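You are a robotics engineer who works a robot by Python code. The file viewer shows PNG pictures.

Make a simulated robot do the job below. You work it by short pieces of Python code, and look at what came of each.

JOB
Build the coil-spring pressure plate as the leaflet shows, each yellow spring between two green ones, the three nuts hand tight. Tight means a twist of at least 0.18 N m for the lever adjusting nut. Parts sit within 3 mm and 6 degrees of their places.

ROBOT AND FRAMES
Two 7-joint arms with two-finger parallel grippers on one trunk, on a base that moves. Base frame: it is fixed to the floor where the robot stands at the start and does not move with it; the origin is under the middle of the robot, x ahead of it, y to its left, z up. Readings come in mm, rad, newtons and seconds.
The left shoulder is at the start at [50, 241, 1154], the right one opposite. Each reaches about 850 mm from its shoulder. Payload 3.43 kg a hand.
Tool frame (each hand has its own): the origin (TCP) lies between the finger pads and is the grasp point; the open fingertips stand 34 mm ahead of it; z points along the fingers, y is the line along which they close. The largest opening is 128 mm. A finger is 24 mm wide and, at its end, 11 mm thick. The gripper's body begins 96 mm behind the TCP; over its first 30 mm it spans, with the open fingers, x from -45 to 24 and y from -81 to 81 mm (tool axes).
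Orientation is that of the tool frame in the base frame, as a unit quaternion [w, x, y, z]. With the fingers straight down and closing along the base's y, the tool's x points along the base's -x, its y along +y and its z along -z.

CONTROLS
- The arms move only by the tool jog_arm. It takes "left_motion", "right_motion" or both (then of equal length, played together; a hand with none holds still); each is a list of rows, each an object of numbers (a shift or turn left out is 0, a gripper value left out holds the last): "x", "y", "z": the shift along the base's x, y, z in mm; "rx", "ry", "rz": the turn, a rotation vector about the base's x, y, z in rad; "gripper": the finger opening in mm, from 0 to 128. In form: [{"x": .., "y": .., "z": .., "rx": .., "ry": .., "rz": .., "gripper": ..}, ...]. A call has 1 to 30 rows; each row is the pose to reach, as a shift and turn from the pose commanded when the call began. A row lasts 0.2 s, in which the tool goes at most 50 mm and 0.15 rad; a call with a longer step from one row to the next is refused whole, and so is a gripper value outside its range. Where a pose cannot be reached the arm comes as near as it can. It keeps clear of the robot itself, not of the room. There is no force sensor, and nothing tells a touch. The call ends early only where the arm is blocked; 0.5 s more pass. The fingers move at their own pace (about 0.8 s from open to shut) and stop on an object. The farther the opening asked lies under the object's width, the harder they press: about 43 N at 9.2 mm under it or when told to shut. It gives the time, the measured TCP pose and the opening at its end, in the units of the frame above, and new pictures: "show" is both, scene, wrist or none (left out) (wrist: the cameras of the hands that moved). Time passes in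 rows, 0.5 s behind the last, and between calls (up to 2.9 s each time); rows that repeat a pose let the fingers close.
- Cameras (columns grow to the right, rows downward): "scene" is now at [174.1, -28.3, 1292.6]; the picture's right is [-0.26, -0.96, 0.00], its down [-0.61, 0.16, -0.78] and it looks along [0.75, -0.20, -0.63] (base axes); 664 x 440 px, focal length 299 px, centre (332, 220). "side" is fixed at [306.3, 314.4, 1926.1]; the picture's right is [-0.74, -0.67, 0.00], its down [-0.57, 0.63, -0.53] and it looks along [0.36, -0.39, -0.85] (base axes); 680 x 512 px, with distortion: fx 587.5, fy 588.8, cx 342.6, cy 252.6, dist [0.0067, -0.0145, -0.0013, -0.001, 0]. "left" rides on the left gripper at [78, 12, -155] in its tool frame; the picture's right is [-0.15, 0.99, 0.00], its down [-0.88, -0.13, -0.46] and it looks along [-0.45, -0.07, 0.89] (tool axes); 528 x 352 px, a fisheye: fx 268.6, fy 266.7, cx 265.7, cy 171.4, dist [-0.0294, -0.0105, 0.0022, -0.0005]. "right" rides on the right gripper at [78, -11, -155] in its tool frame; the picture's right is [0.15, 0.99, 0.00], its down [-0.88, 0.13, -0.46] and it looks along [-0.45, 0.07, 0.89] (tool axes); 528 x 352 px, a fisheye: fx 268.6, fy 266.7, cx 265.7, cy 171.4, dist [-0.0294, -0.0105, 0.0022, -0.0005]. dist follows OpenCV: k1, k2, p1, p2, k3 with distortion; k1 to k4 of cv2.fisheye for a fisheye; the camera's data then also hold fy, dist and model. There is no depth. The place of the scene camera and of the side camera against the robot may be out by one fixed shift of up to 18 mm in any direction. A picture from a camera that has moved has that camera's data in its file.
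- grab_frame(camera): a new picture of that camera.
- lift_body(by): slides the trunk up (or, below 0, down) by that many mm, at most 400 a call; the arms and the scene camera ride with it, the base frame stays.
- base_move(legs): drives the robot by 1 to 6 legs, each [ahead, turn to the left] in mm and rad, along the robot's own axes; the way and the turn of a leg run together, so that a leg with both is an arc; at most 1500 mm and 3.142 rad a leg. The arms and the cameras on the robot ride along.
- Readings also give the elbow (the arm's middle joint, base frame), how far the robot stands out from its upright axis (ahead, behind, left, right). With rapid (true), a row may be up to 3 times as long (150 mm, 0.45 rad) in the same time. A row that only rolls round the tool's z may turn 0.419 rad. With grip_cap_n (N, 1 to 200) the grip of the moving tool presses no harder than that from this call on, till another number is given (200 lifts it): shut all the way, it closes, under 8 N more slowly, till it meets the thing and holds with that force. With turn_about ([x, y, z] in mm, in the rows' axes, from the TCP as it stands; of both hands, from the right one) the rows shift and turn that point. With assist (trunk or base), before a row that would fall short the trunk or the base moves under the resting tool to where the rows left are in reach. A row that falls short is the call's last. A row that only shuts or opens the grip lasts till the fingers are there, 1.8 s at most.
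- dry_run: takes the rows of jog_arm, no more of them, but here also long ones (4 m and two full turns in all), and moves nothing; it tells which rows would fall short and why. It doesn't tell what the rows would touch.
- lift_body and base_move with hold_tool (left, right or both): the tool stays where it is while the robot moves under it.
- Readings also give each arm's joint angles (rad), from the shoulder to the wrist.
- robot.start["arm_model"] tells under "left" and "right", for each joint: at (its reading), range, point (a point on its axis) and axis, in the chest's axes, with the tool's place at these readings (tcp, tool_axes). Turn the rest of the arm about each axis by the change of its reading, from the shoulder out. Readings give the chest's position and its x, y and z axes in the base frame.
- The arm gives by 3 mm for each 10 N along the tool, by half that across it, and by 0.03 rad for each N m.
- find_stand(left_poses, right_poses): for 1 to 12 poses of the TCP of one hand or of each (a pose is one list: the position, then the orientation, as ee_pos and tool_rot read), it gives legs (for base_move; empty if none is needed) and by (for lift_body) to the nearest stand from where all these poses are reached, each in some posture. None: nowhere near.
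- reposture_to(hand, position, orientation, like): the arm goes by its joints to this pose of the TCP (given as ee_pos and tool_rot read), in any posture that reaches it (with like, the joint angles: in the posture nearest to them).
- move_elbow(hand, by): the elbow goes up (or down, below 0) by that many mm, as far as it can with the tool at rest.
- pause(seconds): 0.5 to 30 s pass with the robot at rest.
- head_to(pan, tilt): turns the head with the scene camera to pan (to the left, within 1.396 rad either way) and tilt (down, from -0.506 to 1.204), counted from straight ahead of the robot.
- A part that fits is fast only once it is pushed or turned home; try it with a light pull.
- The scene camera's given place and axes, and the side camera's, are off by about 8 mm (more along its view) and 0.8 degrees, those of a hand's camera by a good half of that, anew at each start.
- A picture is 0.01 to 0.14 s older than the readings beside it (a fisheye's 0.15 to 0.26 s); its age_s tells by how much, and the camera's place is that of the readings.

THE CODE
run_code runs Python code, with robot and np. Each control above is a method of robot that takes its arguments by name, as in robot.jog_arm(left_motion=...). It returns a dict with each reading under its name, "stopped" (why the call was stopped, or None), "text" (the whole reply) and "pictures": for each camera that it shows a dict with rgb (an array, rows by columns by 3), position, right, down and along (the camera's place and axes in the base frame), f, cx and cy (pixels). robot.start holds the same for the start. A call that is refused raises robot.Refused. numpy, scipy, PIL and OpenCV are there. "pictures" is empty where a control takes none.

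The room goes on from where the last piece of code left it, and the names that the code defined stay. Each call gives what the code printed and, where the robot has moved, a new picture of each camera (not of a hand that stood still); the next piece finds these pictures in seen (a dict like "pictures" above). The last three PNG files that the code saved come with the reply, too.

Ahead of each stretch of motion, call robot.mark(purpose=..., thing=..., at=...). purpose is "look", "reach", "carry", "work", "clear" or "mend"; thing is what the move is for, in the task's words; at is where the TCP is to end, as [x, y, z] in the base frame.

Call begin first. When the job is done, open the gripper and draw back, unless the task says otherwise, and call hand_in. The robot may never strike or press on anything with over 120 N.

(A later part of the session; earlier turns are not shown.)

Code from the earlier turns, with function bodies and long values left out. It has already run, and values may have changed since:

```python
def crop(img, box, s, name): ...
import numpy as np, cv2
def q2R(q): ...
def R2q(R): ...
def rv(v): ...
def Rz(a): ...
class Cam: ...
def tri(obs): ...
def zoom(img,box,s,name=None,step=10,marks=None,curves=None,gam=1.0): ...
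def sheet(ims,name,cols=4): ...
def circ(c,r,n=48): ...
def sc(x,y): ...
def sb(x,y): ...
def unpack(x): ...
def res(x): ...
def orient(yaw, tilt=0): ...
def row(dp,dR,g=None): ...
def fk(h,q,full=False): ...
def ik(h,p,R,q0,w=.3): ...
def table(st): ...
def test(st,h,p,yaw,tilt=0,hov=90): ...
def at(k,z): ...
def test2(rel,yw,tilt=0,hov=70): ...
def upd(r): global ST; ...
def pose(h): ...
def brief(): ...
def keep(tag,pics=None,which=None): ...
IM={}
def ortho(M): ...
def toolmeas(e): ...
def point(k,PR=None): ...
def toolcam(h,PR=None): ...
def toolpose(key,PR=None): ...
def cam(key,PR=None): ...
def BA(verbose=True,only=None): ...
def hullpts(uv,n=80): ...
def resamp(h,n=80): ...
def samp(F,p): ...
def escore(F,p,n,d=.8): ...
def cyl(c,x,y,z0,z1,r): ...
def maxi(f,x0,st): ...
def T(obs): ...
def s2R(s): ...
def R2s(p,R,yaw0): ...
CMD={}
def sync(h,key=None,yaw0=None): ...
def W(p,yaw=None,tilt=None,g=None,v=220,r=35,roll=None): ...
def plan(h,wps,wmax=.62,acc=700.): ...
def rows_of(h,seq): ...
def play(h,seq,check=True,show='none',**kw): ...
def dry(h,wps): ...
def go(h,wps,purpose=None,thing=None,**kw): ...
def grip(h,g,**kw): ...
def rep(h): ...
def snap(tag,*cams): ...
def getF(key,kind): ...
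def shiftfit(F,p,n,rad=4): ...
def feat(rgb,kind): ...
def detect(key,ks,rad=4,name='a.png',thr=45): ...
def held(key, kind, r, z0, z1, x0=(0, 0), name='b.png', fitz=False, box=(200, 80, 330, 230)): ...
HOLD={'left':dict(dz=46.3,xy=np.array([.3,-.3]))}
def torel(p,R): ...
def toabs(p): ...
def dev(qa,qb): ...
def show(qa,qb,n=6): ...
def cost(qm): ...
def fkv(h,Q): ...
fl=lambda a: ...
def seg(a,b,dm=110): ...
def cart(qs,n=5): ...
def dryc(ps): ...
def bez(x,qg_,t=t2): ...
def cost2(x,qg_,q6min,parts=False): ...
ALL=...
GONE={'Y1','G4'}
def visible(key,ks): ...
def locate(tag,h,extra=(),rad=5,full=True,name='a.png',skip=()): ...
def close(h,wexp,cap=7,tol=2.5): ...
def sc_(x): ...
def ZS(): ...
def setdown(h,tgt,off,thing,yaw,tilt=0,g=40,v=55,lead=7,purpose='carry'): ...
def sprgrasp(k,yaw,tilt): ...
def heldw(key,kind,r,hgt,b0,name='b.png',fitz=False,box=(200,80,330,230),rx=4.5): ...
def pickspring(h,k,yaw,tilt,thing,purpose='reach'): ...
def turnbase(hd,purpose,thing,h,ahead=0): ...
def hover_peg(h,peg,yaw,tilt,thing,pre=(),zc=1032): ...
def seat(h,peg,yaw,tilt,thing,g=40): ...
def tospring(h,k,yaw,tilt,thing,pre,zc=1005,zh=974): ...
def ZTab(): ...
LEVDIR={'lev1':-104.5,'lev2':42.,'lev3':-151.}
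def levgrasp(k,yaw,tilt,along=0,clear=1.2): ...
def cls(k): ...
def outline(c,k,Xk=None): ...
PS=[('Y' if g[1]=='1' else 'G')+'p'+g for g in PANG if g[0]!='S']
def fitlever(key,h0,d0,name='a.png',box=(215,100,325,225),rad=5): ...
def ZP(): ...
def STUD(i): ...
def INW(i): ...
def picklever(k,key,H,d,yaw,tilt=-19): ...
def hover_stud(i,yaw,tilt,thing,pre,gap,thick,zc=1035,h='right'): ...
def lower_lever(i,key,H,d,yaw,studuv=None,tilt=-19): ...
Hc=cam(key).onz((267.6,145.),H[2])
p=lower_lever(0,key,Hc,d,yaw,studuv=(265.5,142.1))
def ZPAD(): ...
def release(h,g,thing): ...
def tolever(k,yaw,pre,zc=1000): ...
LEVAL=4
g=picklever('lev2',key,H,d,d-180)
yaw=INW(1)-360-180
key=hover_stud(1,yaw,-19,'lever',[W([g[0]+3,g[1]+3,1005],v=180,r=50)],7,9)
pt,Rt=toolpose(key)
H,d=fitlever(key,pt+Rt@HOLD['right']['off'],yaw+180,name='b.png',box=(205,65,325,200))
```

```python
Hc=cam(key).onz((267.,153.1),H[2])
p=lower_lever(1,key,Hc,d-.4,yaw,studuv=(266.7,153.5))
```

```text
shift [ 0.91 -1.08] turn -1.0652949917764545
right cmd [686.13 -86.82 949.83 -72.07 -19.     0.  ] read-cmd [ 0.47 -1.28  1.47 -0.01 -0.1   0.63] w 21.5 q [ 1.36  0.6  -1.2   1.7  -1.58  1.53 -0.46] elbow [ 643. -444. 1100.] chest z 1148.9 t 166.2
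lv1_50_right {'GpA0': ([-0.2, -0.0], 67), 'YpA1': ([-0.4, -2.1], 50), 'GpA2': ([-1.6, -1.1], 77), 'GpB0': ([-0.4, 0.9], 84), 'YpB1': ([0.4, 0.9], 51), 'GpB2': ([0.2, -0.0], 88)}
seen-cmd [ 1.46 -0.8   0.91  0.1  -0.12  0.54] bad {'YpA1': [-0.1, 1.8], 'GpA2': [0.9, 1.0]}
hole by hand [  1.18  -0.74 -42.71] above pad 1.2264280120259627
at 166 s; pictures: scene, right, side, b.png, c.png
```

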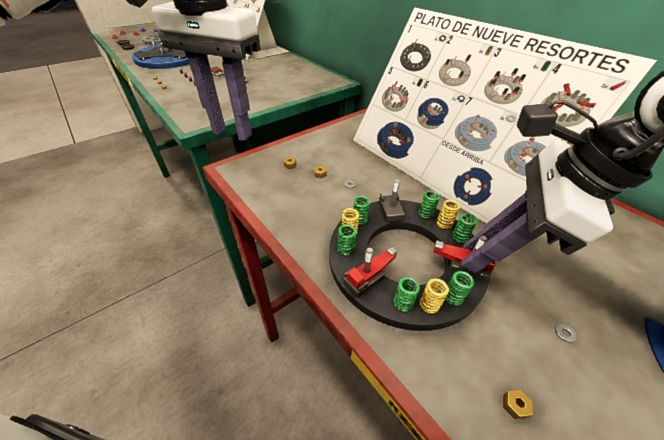

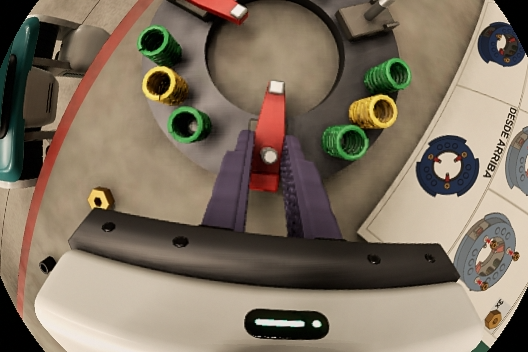

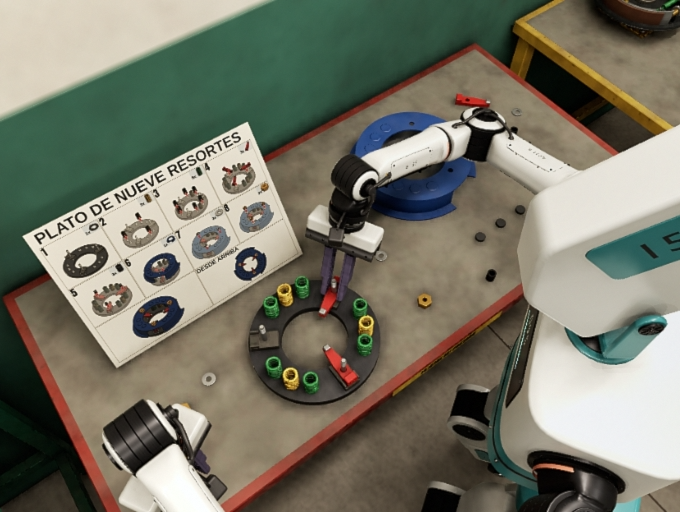

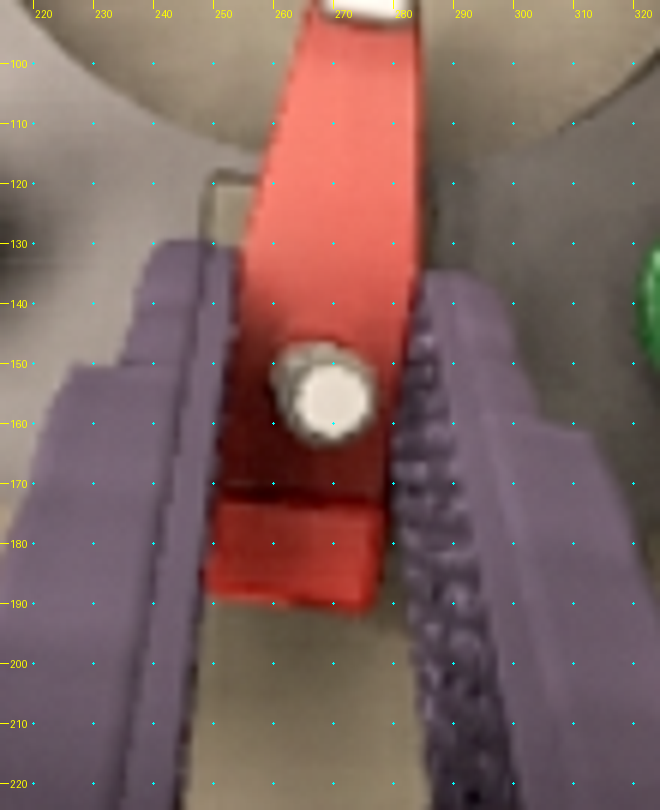

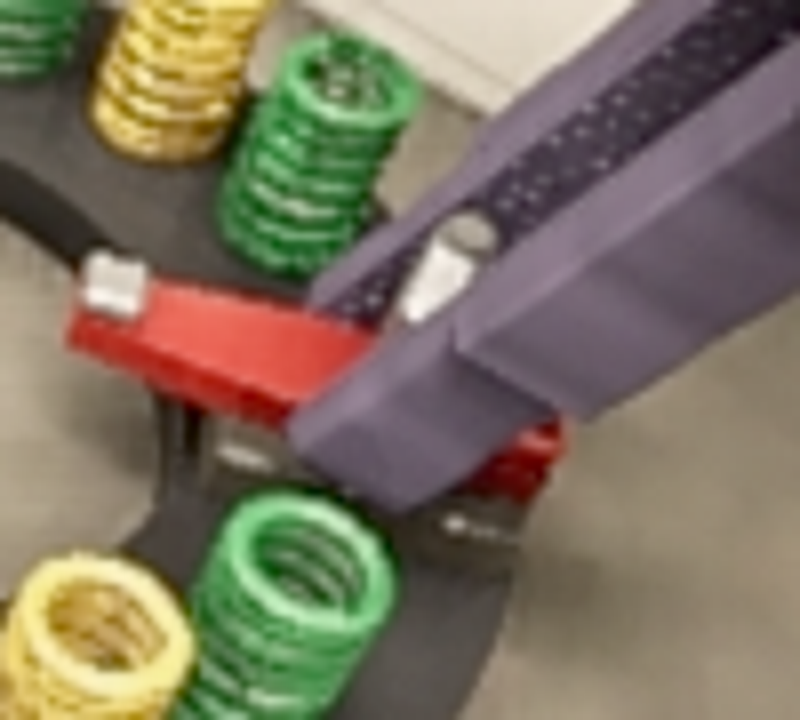

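```python
release('right',33,'lever')
LEVAL=1
key,H,d=tolever('lev3',-151,[W([p[0],p[1],1025],v=170,r=25)],zc=1000)
```

```text
right width 32.8 None
right cmd [ 807.34 -717.03  943.18 -151.    -19.      0.  ] read-cmd [-0.64  0.63  1.22 -0.24 -0.16 -0.08] w 35.7 q [ 1.1   1.65 -1.09  1.1  -1.33  1.35 -0.71] elbow [ 449. -680. 1157.] chest z 1146.5 t 171.3
lev3h_right {'disk2': ([-0.2, -0.3], 67), 'disk3': ([-0.5, -0.2], 67), 'lev3': ([-0.2, 0.6], 74), '!hole3': ([4.9, 1.8], 9)}
seen-cmd [-0.08  0.18  0.78 -0.27 -0.18 -0.1 ] bad {}
hole [ 817.76 -711.32  888.08] dir -147.9 len 50.6 74 35
at 171 s; pictures: scene, right, side, a.png, b.png
```

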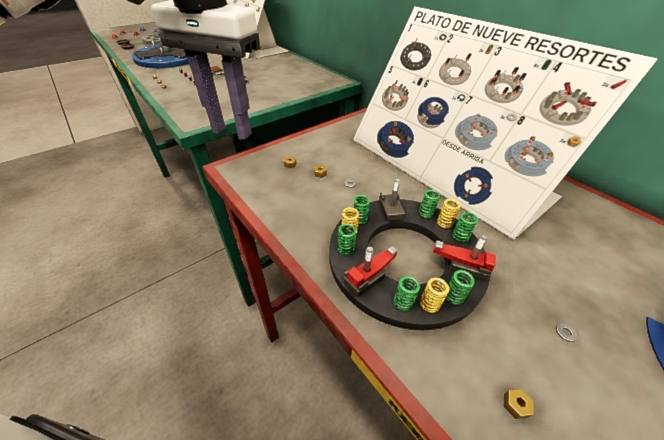

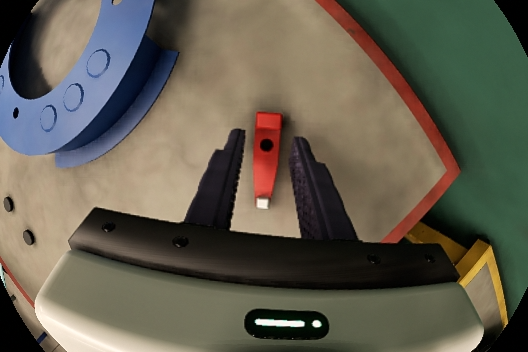

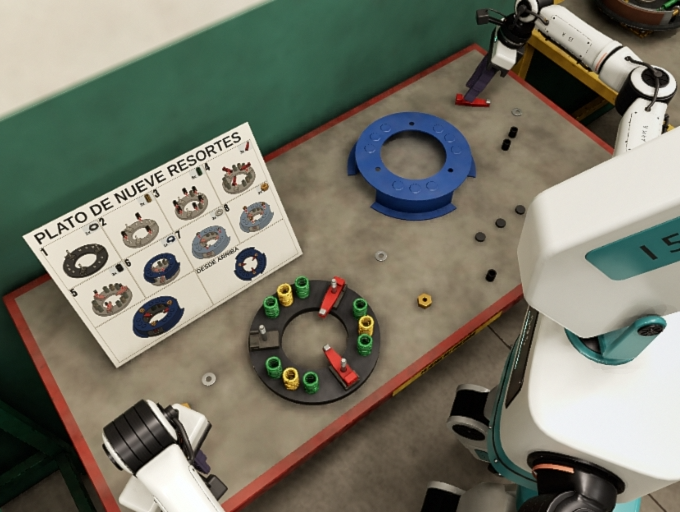

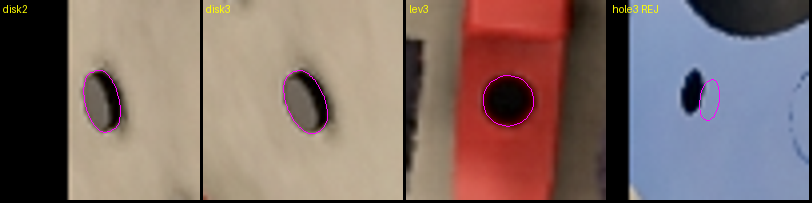

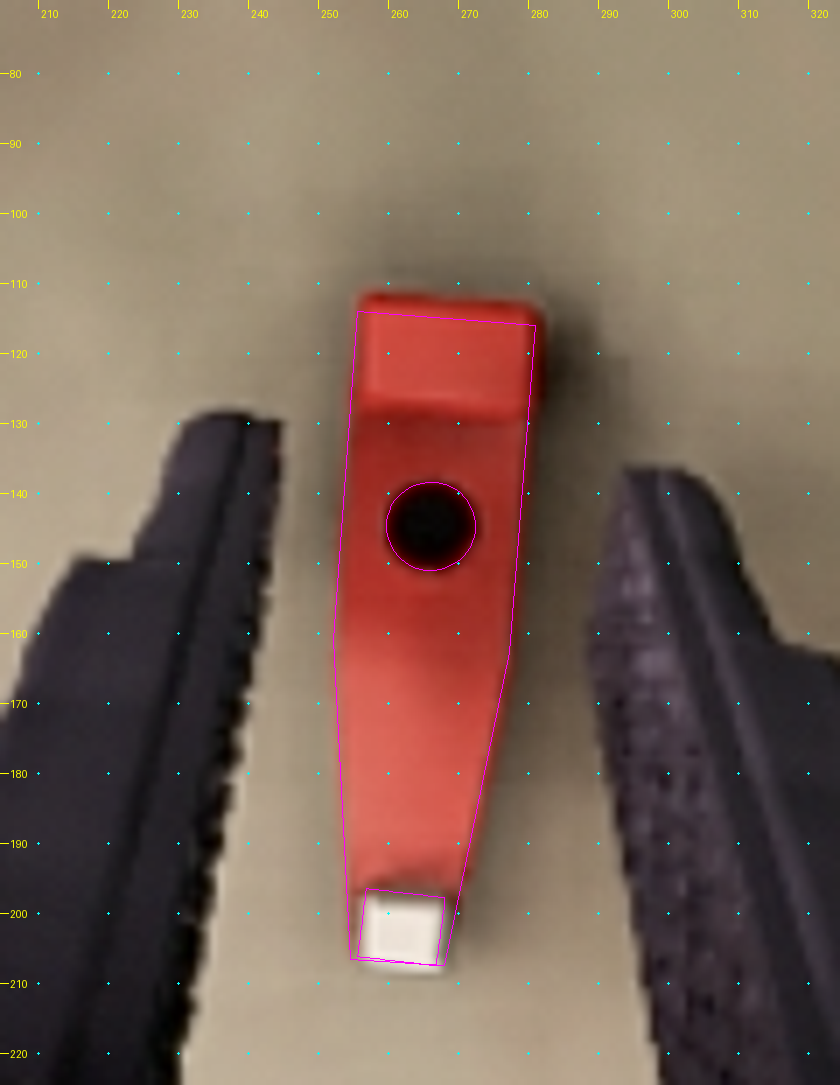

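```python
g=picklever('lev3',key,H,d,d)
yaw=INW(2)-720; print(yaw)
key=hover_stud(2,yaw,-19,'lever',[W([g[0]-3,g[1],1015],v=180,r=50)],7,9,zc=1030)
pt,Rt=toolpose(key); H,d=fitlever(key,pt+Rt@HOLD['right']['off'],yaw,name='b.png'); print('hole-stud',H-STUD(2),'in tool',Rt.T@(H-pt), cam(key).proj(STUD(2)),cam(key).proj(H))
```

```text
right cmd [ 807.49 -717.77  916.18 -147.86  -19.      0.  ] read-cmd [-0.29 -0.53 -0.38 -0.02 -0.24 -0.22] w 35.7 q [ 1.05  1.63 -1.14  1.06 -1.26  1.28 -0.81] elbow [ 454. -676. 1155.] chest z 1146.6 t 172.1
lev3g_right {'lev3': ([-0.2, 0.9], 70)}
seen-cmd [-0.37 -0.34 -0.04  0.01 -0.23 -0.19] bad {}
tip corner above table 1.159890142819222 hole - tipcentre [1.17 0.7  4.23]
right width 21.4 None
off [ 2.68  0.   30.65]
-131.16695137512124
right cmd [ 707.59   66.42 1009.95 -131.17  -19.      0.  ] read-cmd [-1.39 -0.52 -0.45  0.23  0.37 -0.1 ] w 21.4 q [ 1.53  0.05 -1.21  1.27 -1.93  1.64  0.65] elbow [ 632. -275. 1139.] chest z 1145.0 t 178.6
st2_53_right {'GpC0': ([-0.2, 1.1], 91), 'YpC1': ([0.5, 1.6], 54)}
seen-cmd [-1.02 -0.44 -0.22  0.19  0.32 -0.16] bad {}
hole [715.33  74.53 981.55] dir -132.5 len 51.1 25 36
hole-stud [-0.44 -1.27 15.78] in tool [ 2.53  1.1  30.6 ] [267.52 143.09] [268.96 145.72]
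at 179 s; pictures: scene, right, side, a.png, b.png
```

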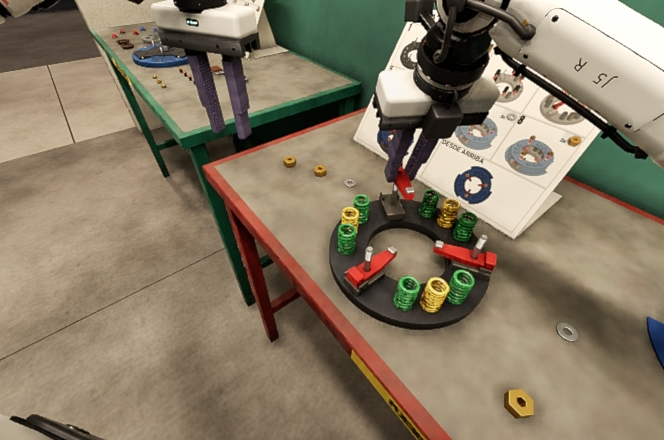

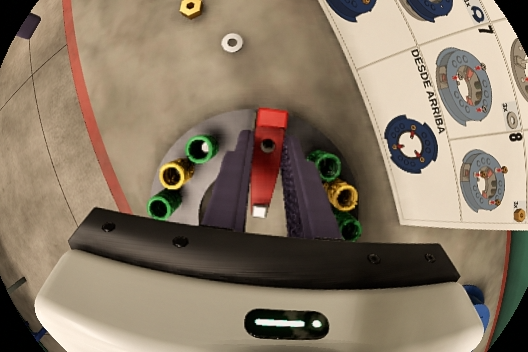

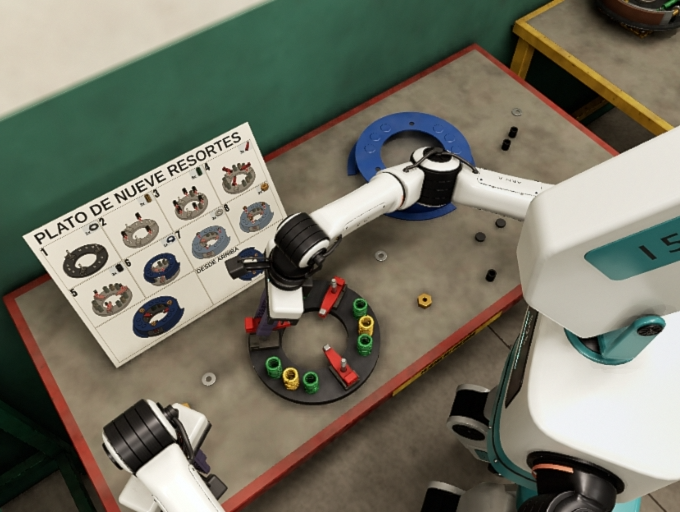

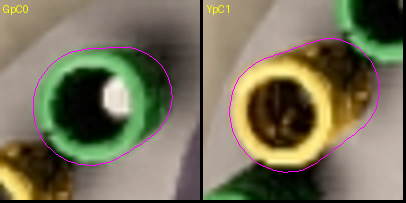

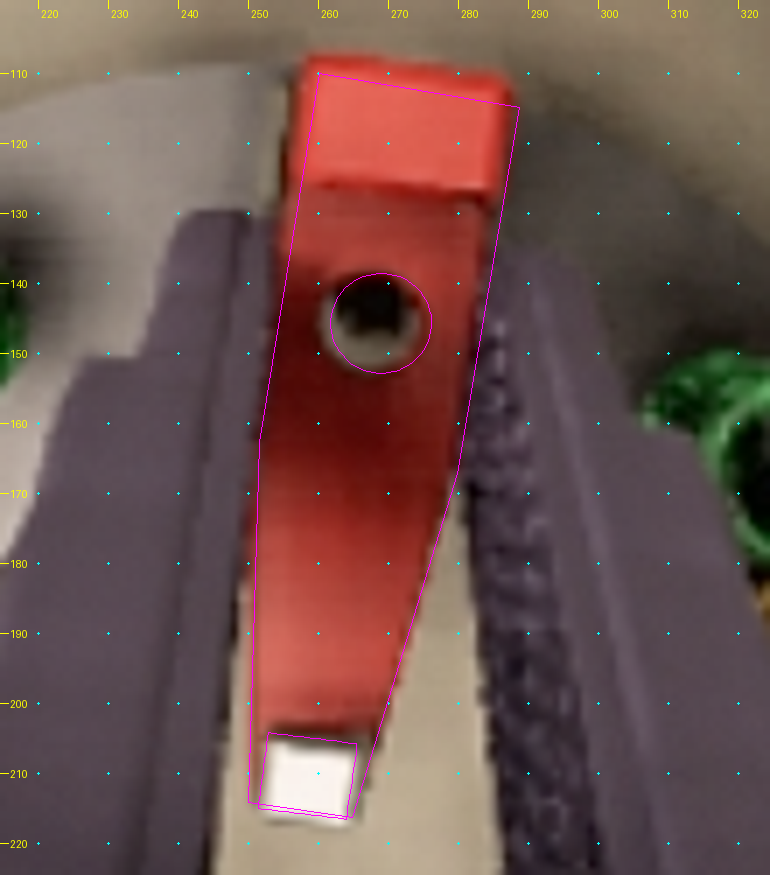

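```python
Hc=cam(key).onz((267.4,145.2),H[2]); Tp=cam(key).onz((258.8,211.0),H[2]+2.8); d=np.degrees(np.arctan2(*(Tp-Hc)[1::-1])); print(d)
p=lower_lever(2,key,Hc,d,yaw,studuv=(267.5,142.8))
```

```text
-130.7164260018633
shift [1.33 0.5 ] turn -0.4491957096089436
right cmd [ 707.66   66.49  950.25 -131.43  -19.      0.  ] read-cmd [ 0.64  1.71 -0.25  0.06 -0.27 -0.14] w 21.4 q [ 1.43  0.07 -1.27  1.31 -2.    1.55  0.68] elbow [ 634. -283. 1106.] chest z 1145.0 t 180.3
lv2_54_right {'YpB1': ([1.1, -1.1], 38), 'GpB2': ([0.7, -2.6], 77), 'GpC0': ([-0.5, -0.5], 86), 'YpC1': ([-0.8, -0.0], 45)}
seen-cmd [ 0.05  0.47 -0.92 -0.14 -0.24  0.01] bad {'GpB2': [-0.0, 1.5]}
hole by hand [  0.27   0.75 -44.5 ] above pad -0.5646567716045183
at 180 s; pictures: scene, right, side, b.png, c.png
```

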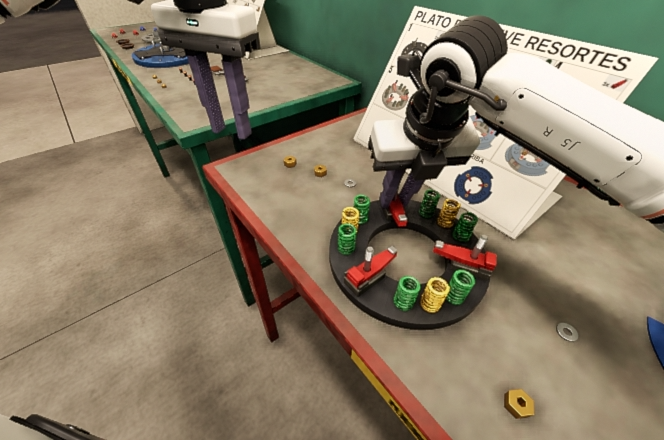

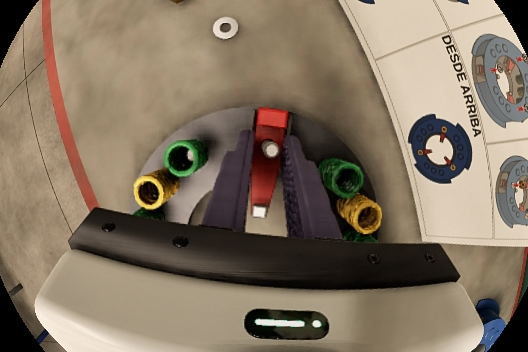

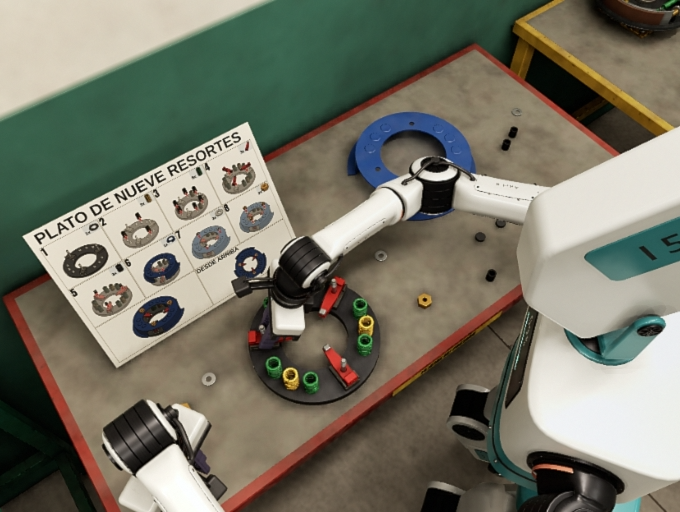

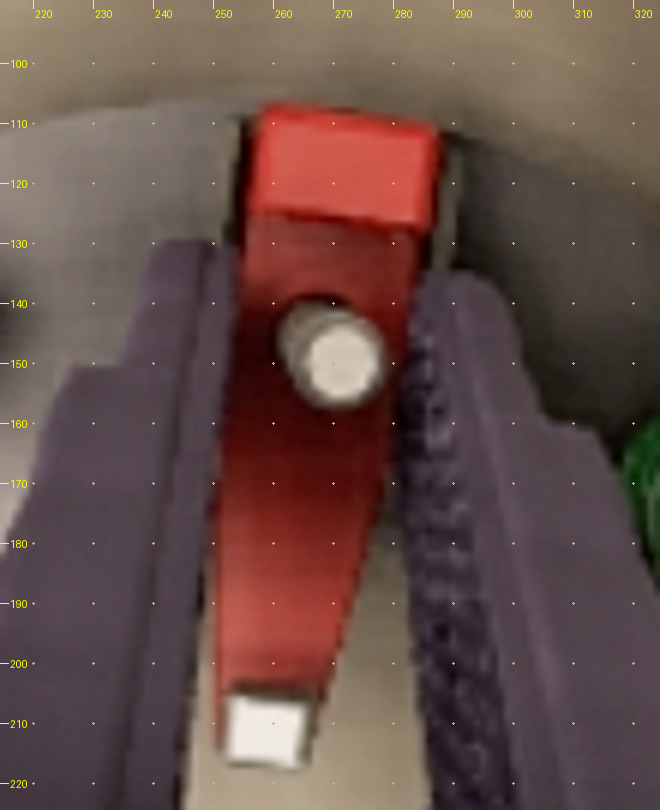

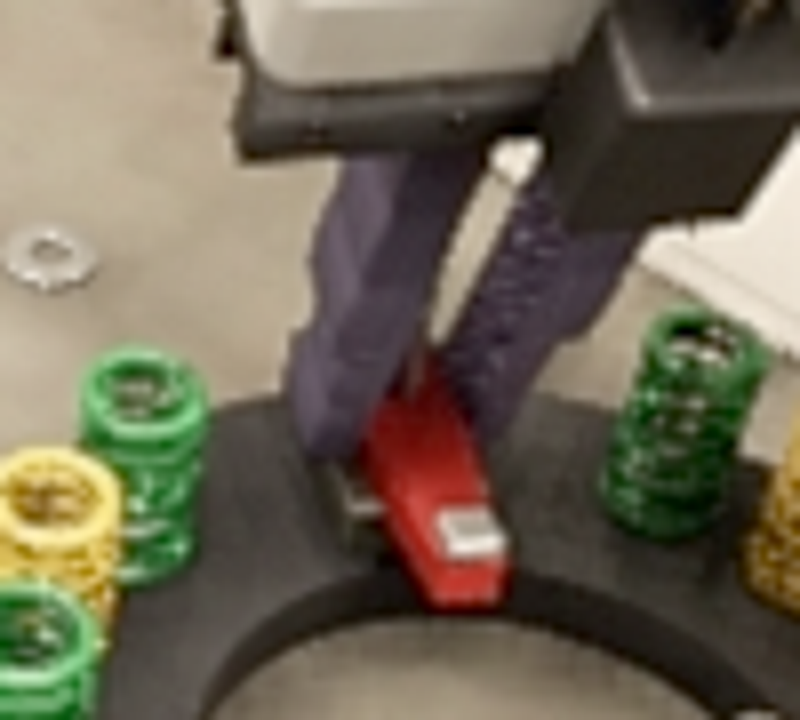

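```python
release('right',33,'lever')
KT=-21
def kgrasp(k,yaw,tilt=KT):
    c=point(k); R=orient(yaw,tilt); a=np.radians(yaw+180); tipc=np.array([c[0]+3*np.cos(a),c[1]+3*np.sin(a),ZTab()+2.5+11.5*abs(np.sin(np.radians(tilt)))])
    return tipc-R@[0,0,34.2]
def tosleeve(k,yaw,pre,zc=995):
    g=kgrasp(k,yaw); wp=list(pre)+[W([g[0],g[1],zc],yaw,KT,g=31,r=35),W([g[0],g[1],g[2]+32],v=120)]
    t=dry('right',wp+[W(g)])
    if 'every' not in t: raise RuntimeError(t)
    go('right',wp,'reach','black sleeve'); key=locate(k+'h','right',extra=PS)
    zoom(IM[key]['p']['rgb'],(225,105,315,195),8,'b.png',gam=.55,marks=cam(key).proj(point(k))); return key
key=tosleeve('K3',-105,[W([p[0],p[1],1028],v=170,r=22),W([700,-200,1025],-122,r=60)])
```

```text
right width 32.5 None
right cmd [ 670.33 -704.62  949.39 -105.    -21.      0.  ] read-cmd [ 0.47  1.82  0.71 -0.08  0.26  0.22] w 32.5 q [ 1.17  1.96 -1.3   1.35 -1.04  1.49 -1.57] elbow [ 362. -696. 1187.] chest z 1144.4 t 186.0
K3h_right {'K2': ([-1.4, -0.7], 47), 'K3': ([-1.2, -0.4], 45), 'disk3': ([-1.2, -0.4], 65)}
seen-cmd [ 1.79  0.55 -0.54 -0.11  0.31  0.33] bad {}
at 186 s; pictures: scene, right, side, a.png, b.png
```

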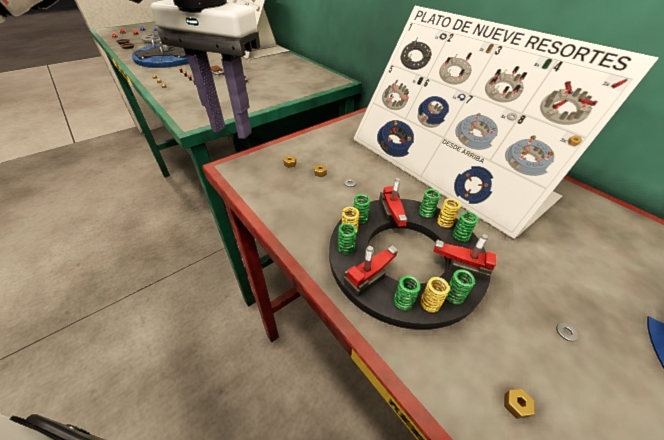

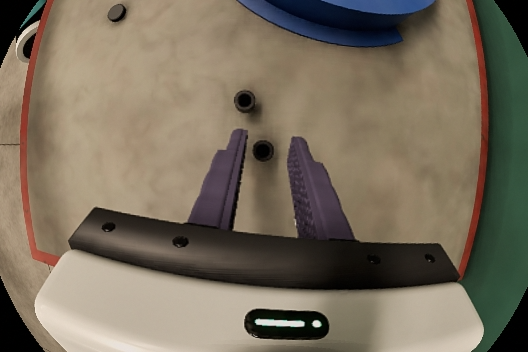

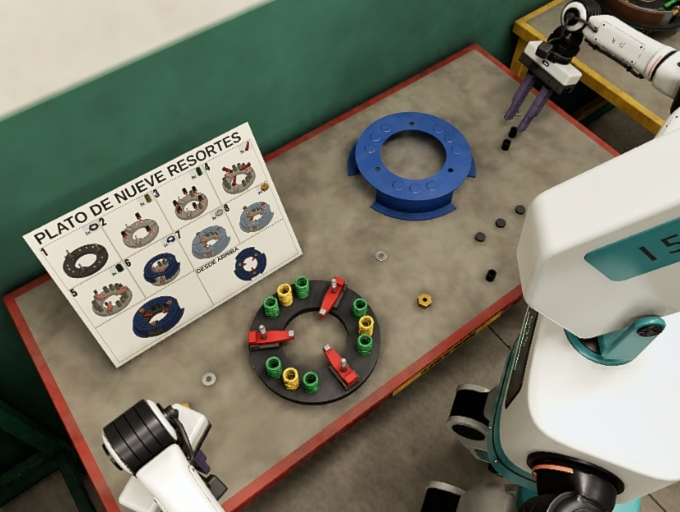

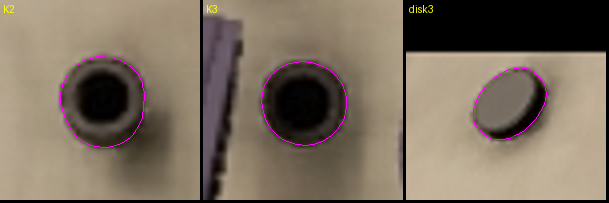

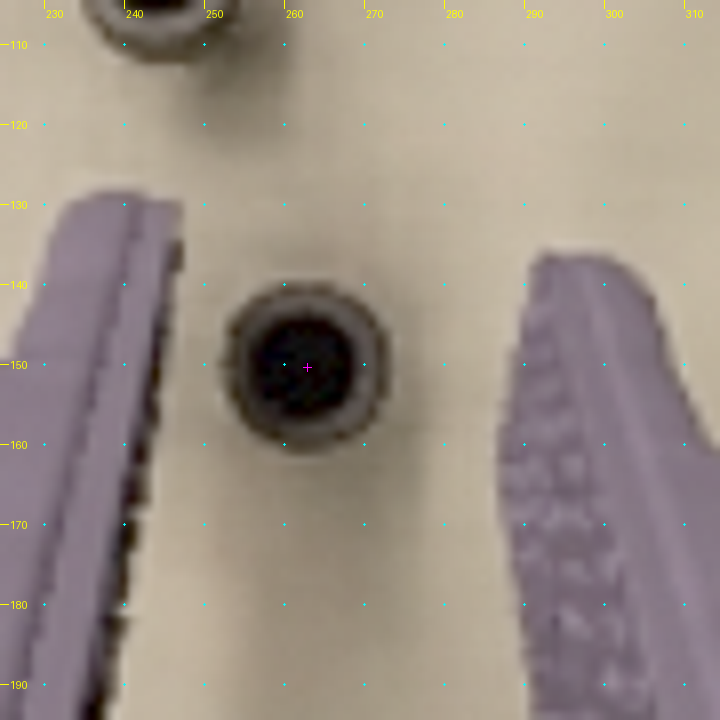

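```python
def picksleeve(k,yaw):
    g=kgrasp(k,yaw)
    go('right',[W([g[0],g[1],CMD['right'][2]-7],yaw,KT,v=70,r=4),W(g,v=60)],'reach','black sleeve')
    key=k+'g_right'; snap(k+'g','right'); detect(key,sorted(set(visible(key,ALL+PS)+[k])),name=None,thr=25); BA(0,only=[key]); sync('right',key); pt,Rt=toolpose(key)
    print('tip corner above table',(pt+Rt@[-11.5,0,34.2])[2]-ZTab(),'axis - tipcentre',point(k)-(pt+Rt@[0,0,34.2]))
    if k not in IM[key]['obs']: raise RuntimeError('sleeve not seen')
    close('right',17,cap=7); GONE.add(k); off=Rt.T@(point(k)-pt); off[1]=0; HOLD['right']=dict(off=off); print('off',off); return CMD['right'][:3].copy()
def viewbore(key,i,r_in,r_out,h='right',box=(240,120,295,175)):
    pt,Rt=toolpose(key); H=pt+Rt@HOLD[h]['off']; c=cam(key)
    print('top-stud',H-STUD(i),'stud px',c.proj(STUD(i)),'top px',c.proj(H))
    zoom(IM[key]['p']['rgb'],box,16,'b.png',gam=.55,step=5,marks=[c.proj(STUD(i)),c.proj(H)]); return H
g=picksleeve('K3',-105)
key=hover_stud(1,-71,KT,'black sleeve',[W([g[0],g[1],1010],v=180,r=50)],7,20,zc=1035)
H=viewbore(key,1,5.6,8.8)
```

```text
right cmd [ 670.24 -704.62  917.53 -105.    -21.      0.  ] read-cmd [-0.44  0.92  1.27  0.2  -0.11 -0.03] w 32.5 q [ 1.16  1.94 -1.4   1.34 -1.01  1.41 -1.62] elbow [ 366. -695. 1185.] chest z 1144.4 t 187.2
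K3g_right {'K2': ([-0.9, -1.0], 48), '!K3': ([-0.6, -0.7], 21)}
tip corner above table 3.249586458908425 axis - tipcentre [-0.55 -2.6  12.63]
Traceback (most recent call last):
  File "code68", line 13, in <module>
    g=picksleeve('K3',-105)
  File "code68", line 7, in picksleeve
    if k not in IM[key]['obs']: raise RuntimeError('sleeve not seen')
                                ^^^^^^^^^^^^^^^^^^^^^^^^^^^^^^^^^^^^^
RuntimeError: sleeve not seen
at 187 s; pictures: scene, right, side
```

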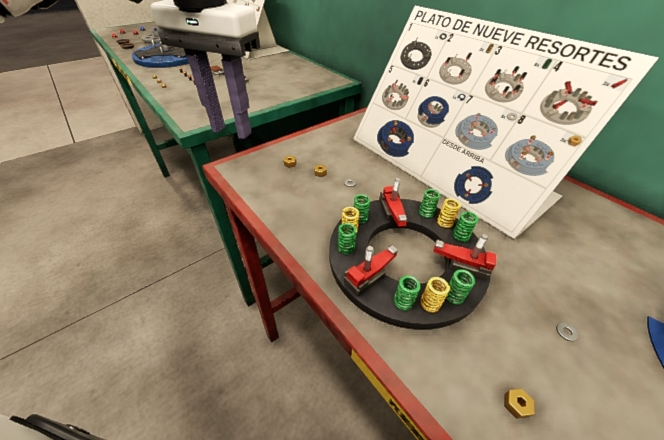

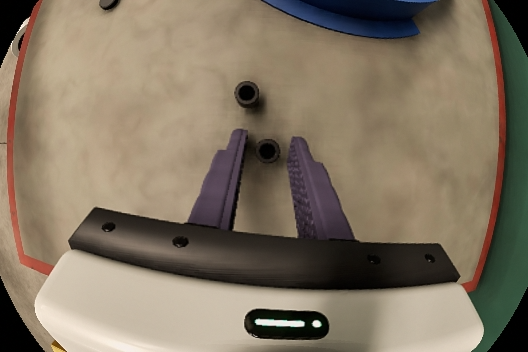

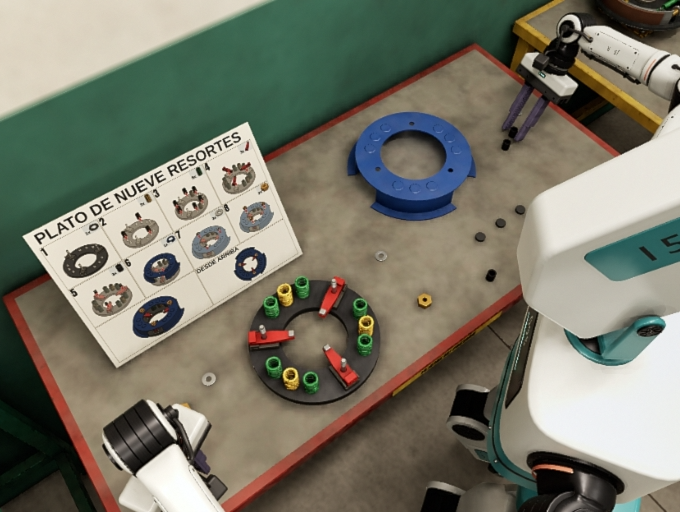

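```python
def picksleeve(k,yaw,move=True):
    g=kgrasp(k,yaw)
    if move: go('right',[W([g[0],g[1],CMD['right'][2]-7],yaw,KT,v=70,r=4),W(g,v=60)],'reach','black sleeve')
    key=k+'g_right'; snap(k+'g','right'); detect(key,sorted(set(visible(key,ALL+PS)+[k])),name=None,thr=14,rad=3); BA(0,only=[key]); sync('right',key); pt,Rt=toolpose(key)
    print('tip corner above table',(pt+Rt@[-11.5,0,34.2])[2]-ZTab(),'axis - tipcentre',point(k)-(pt+Rt@[0,0,34.2]))
    if k not in IM[key]['obs']: raise RuntimeError('sleeve not seen')
    close('right',17,cap=7); GONE.add(k); off=Rt.T@(point(k)-pt); off[1]=0; HOLD['right']=dict(off=off); print('off',off); return CMD['right'][:3].copy()
g=picksleeve('K3',-105,move=False)
key=hover_stud(1,-71,KT,'black sleeve',[W([g[0],g[1],1010],v=180,r=50)],7,20,zc=1035)
H=viewbore(key,1,5.6,8.8)
```

```text
K3g_right {'K2': ([-0.2, -0.2], 42), 'K3': ([0.1, 0.1], 18)}
tip corner above table 3.1905166205245905 axis - tipcentre [-0.54 -2.63 12.69]
right width 16.8 None
off [ 2.07  0.   21.39]
right cmd [ 688.08  -89.58 1012.16  -71.    -21.      0.  ] read-cmd [-1.38 -1.62  1.04  0.17  0.05  0.24] w 16.9 q [ 1.39  0.56 -1.04  1.66 -1.52  1.68 -0.47] elbow [ 648. -434. 1110.] chest z 1148.9 t 193.3
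st1_57_right {'nut1': ([1.3, 0.3], 131), 'GpA0': ([-0.5, 1.8], 65), 'YpA1': ([-0.4, -0.5], 53), 'GpA2': ([-1.1, 0.7], 81), 'GpB0': ([-1.8, 1.2], 92), 'YpB1': ([-1.6, 1.1], 53), 'GpB2': ([-1.6, 0.8], 82), '!S2': ([-2.7, 1.0], 45)}
seen-cmd [-0.61 -0.5   3.    0.11  0.1   0.14] bad {'nut1': [-1.1, -0.0], 'YpA1': [-0.1, 1.4]}
top-stud [-0.55 -0.48 30.02] stud px [266.17 149.15] top px [267.42 150.61]
at 193 s; pictures: scene, right, side, a.png, b.png
```

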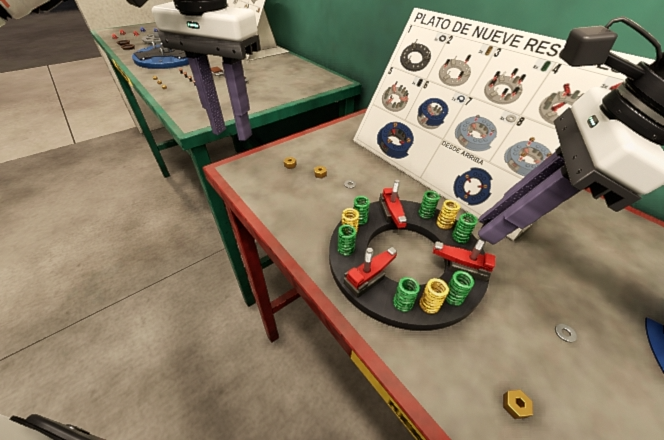

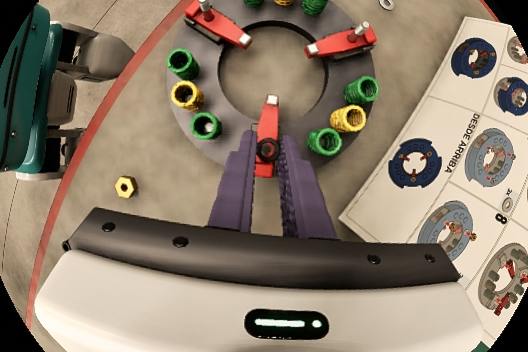

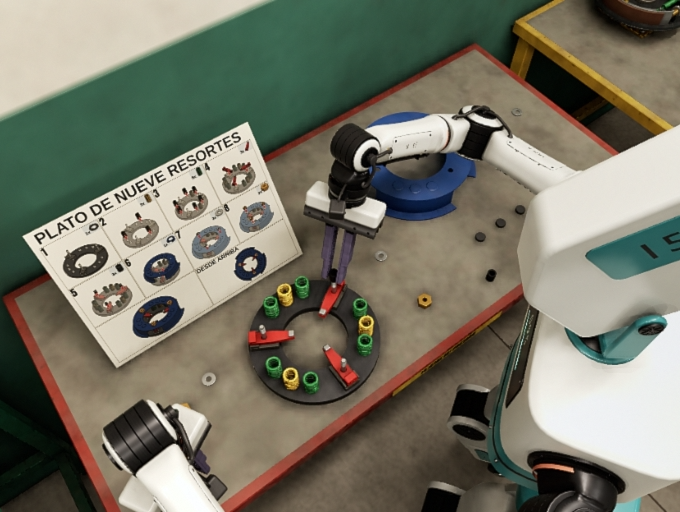

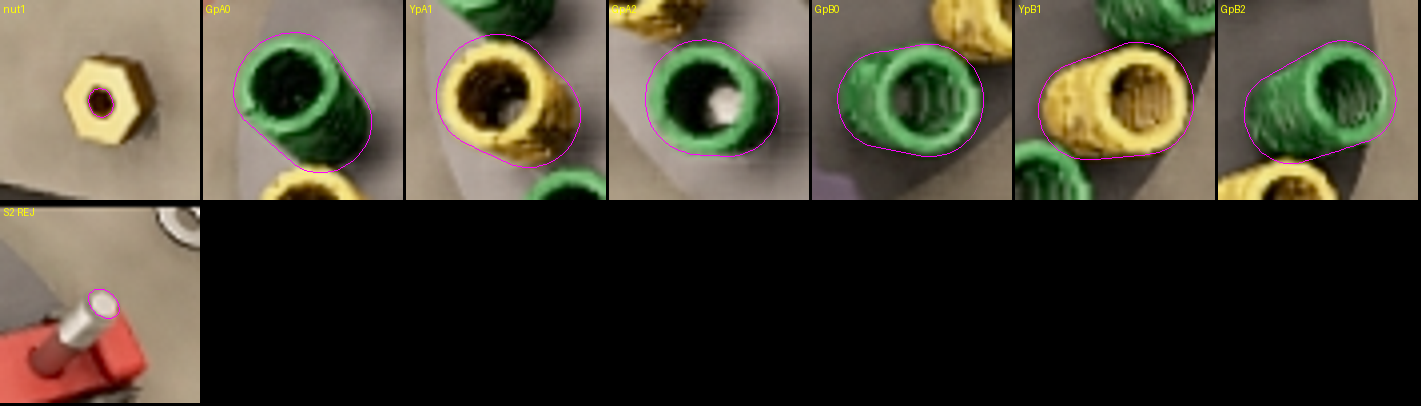

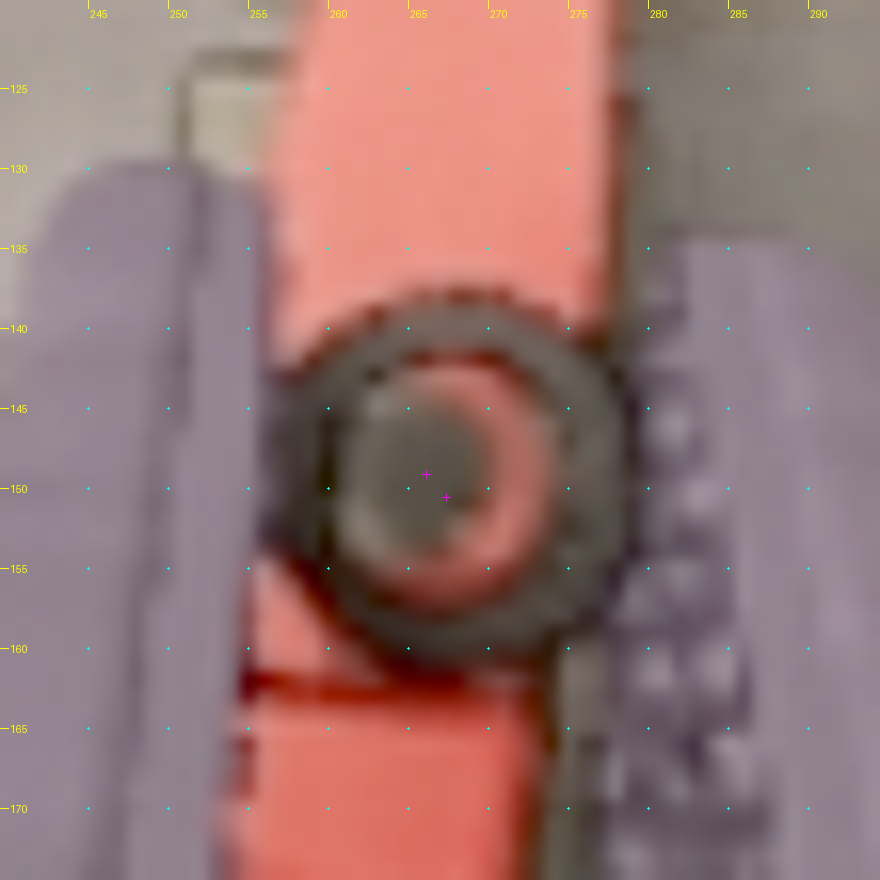

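```python
def lower_on(i,key,H,topuv,yaw,tilt,ztop,thing,studuv=None,h='right',gap=None,v=60):
    c=cam(key); S_=STUD(i) if studuv is None else c.onz(studuv,STUD(i)[2]); H=c.onz(topuv,H[2]); s=CMD[h]
    print('shift',(S_-H)[:2]); pt,Rt=toolpose(key); off=Rt.T@(H-pt); p=np.array([S_[0],S_[1],ztop])-orient(yaw,tilt)@off
    wp=[W([p[0],p[1],s[2]-3],yaw,tilt,v=25,r=1)]
    if s[2]-18>p[2]+3: wp+=[W([p[0],p[1],s[2]-18],v=35,r=1),W(p,v=v)]
    else: wp+=[W(p,v=30)]
    go(h,wp,'carry',thing)
    key=locate('lo%d_%d'%(i,len(IM)),h,extra=PS+['S0','S1','S2'],skip=['S%d'%i],name=None,full=False); pt,Rt=toolpose(key)
    Hh=pt+Rt@off; print('top by hand - place',Hh-[S_[0],S_[1],ztop])
    zoom(IM[key]['p']['rgb'],(235,115,300,180),8,'c.png',gam=.6,step=0)
    return CMD[h][:3].copy(),Hh[2]-ztop
p,dz=lower_on(1,key,H,(267.6,149.5),-71,KT,ZPAD()+29.3,'black sleeve')
assert abs(dz)<3
release('right',28,'black sleeve')
key=tosleeve('K2',-120,[W([p[0],p[1],1025],v=170,r=22)])
```

```text
shift [ 0.8  -0.31]
right cmd [688.32 -90.41 961.48 -71.   -21.     0.  ] read-cmd [-0.62  0.71  0.62  0.16 -0.05  0.17] w 16.9 q [ 1.29  0.59 -1.09  1.69 -1.59  1.59 -0.5 ] elbow [ 641. -445. 1083.] chest z 1148.8 t 194.8
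lo1_58_right {'nut1': ([-1.2, -0.9], 134), 'GpA0': ([-1.0, -2.2], 73), 'YpA1': ([-0.7, -3.4], 51), 'GpA2': ([-1.3, -1.9], 86), 'GpB0': ([0.6, -0.4], 79), 'YpB1': ([1.1, -1.1], 48), 'GpB2': ([0.8, -1.3], 85)}
seen-cmd [ 0.11 -0.43 -0.9   0.23 -0.07  0.22] bad {'YpA1': [-0.3, 1.5]}
top by hand - place [ 0.15 -0.39 -0.89]
right width 28.3 None
right cmd [ 657.91 -658.53  949.5  -120.    -21.      0.  ] read-cmd [-0.41  0.93 -1.2  -0.13 -0.12 -0.2 ] w 31.2 q [ 1.17  2.1  -1.34  1.67 -1.04  1.28 -1.18] elbow [ 320. -694. 1206.] chest z 1146.3 t 199.5
K2h_right {'!K2': ([0.2, 0.7], 44), 'disk2': ([-0.0, 0.2], 69), 'disk3': ([-0.0, 0.2], 61)}
seen-cmd [-0.69  0.12 -1.41 -0.27 -0.18 -0.26] bad {}
at 199 s; pictures: scene, right, side, c.png, a.png, b.png
```

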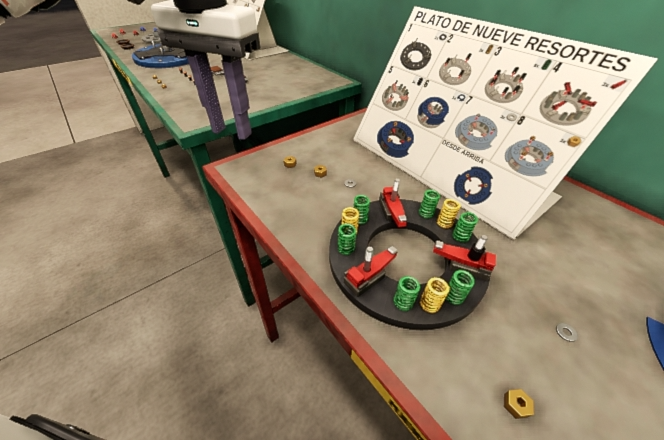

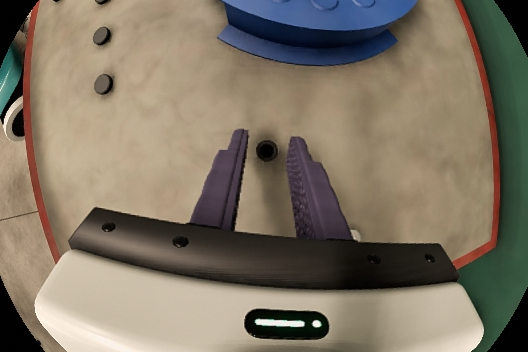

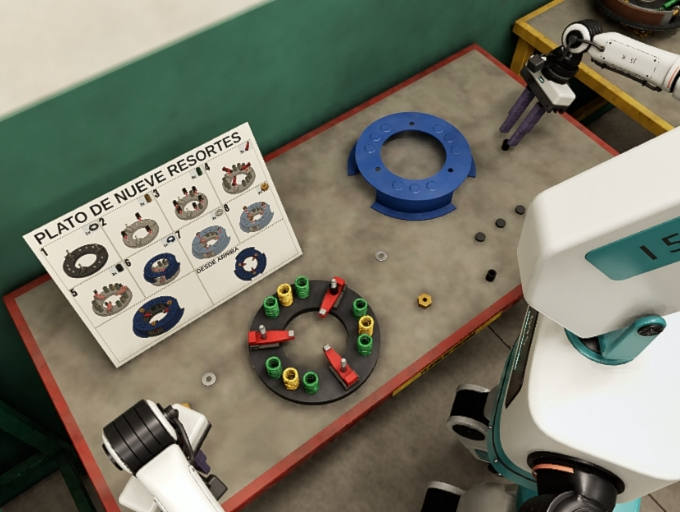

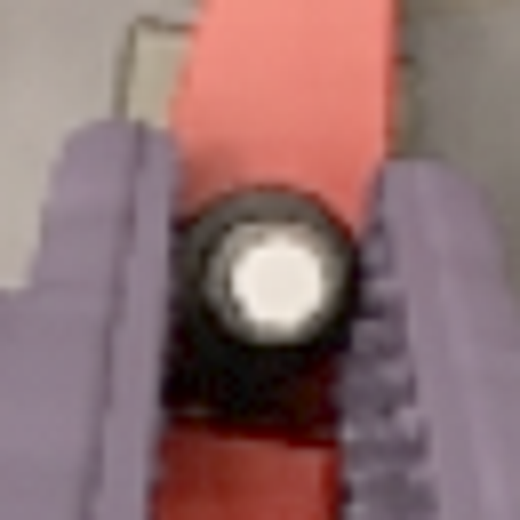

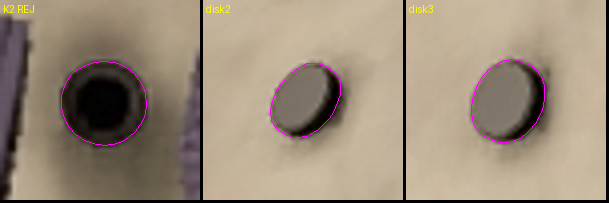

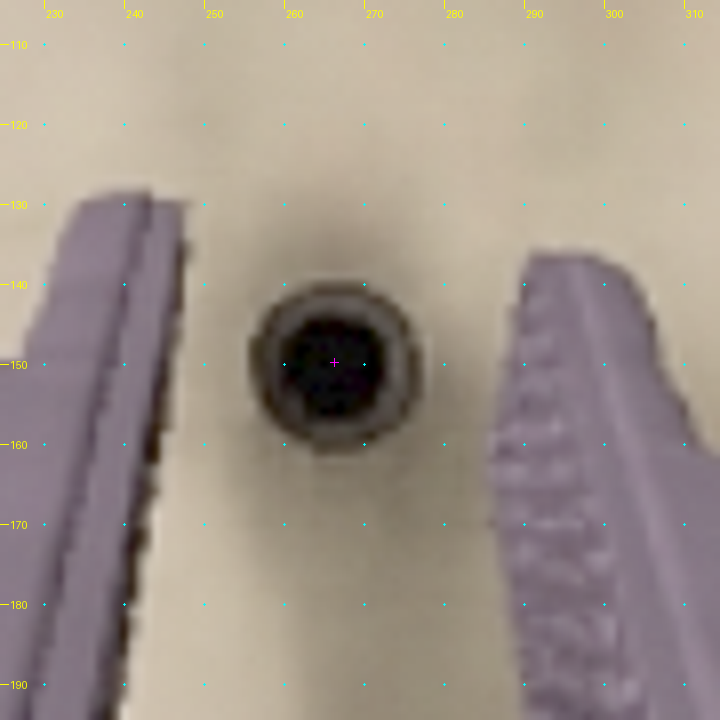

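```python
g=picksleeve('K2',-120)
key=hover_stud(2,-131,KT,'black sleeve',[W([g[0],g[1],1020],v=180,r=50)],7,20,zc=1035)
H=viewbore(key,2,5.6,8.8)
```

```text
right cmd [ 657.9  -658.55  917.63 -120.    -21.      0.  ] read-cmd [ 0.9   0.95 -1.33 -0.12  0.03 -0.16] w 31.2 q [ 1.19  2.08 -1.44  1.67 -1.05  1.21 -1.2 ] elbow [ 323. -692. 1198.] chest z 1145.4 t 200.5
K2g_right {'K2': ([0.1, 0.8], 22), 'disk2': ([0.4, 0.6], 70), 'disk3': ([0.3, 0.5], 62)}
tip corner above table 2.0075245685727623 axis - tipcentre [-1.85 -4.08 13.83]
right width 17.5 None
off [ 0.83  0.   19.69]
right cmd [ 710.65   69.82 1011.13 -131.    -21.      0.  ] read-cmd [ 0.05 -1.32 -0.33  0.46  0.27  0.42] w 17.5 q [ 1.52  0.06 -1.22  1.29 -1.95  1.61  0.65] elbow [ 634. -278. 1141.] chest z 1148.1 t 207.2
st2_61_right {'GpC0': ([-0.0, -0.0], 93), 'YpC1': ([0.1, 0.6], 55)}
seen-cmd [ 0.28 -1.54  0.03  0.41  0.31  0.36] bad {}
top-stud [ 0.27 -1.66 27.03] stud px [263.84 149.98] top px [267.2  153.03]
at 207 s; pictures: scene, right, side, a.png, b.png
```

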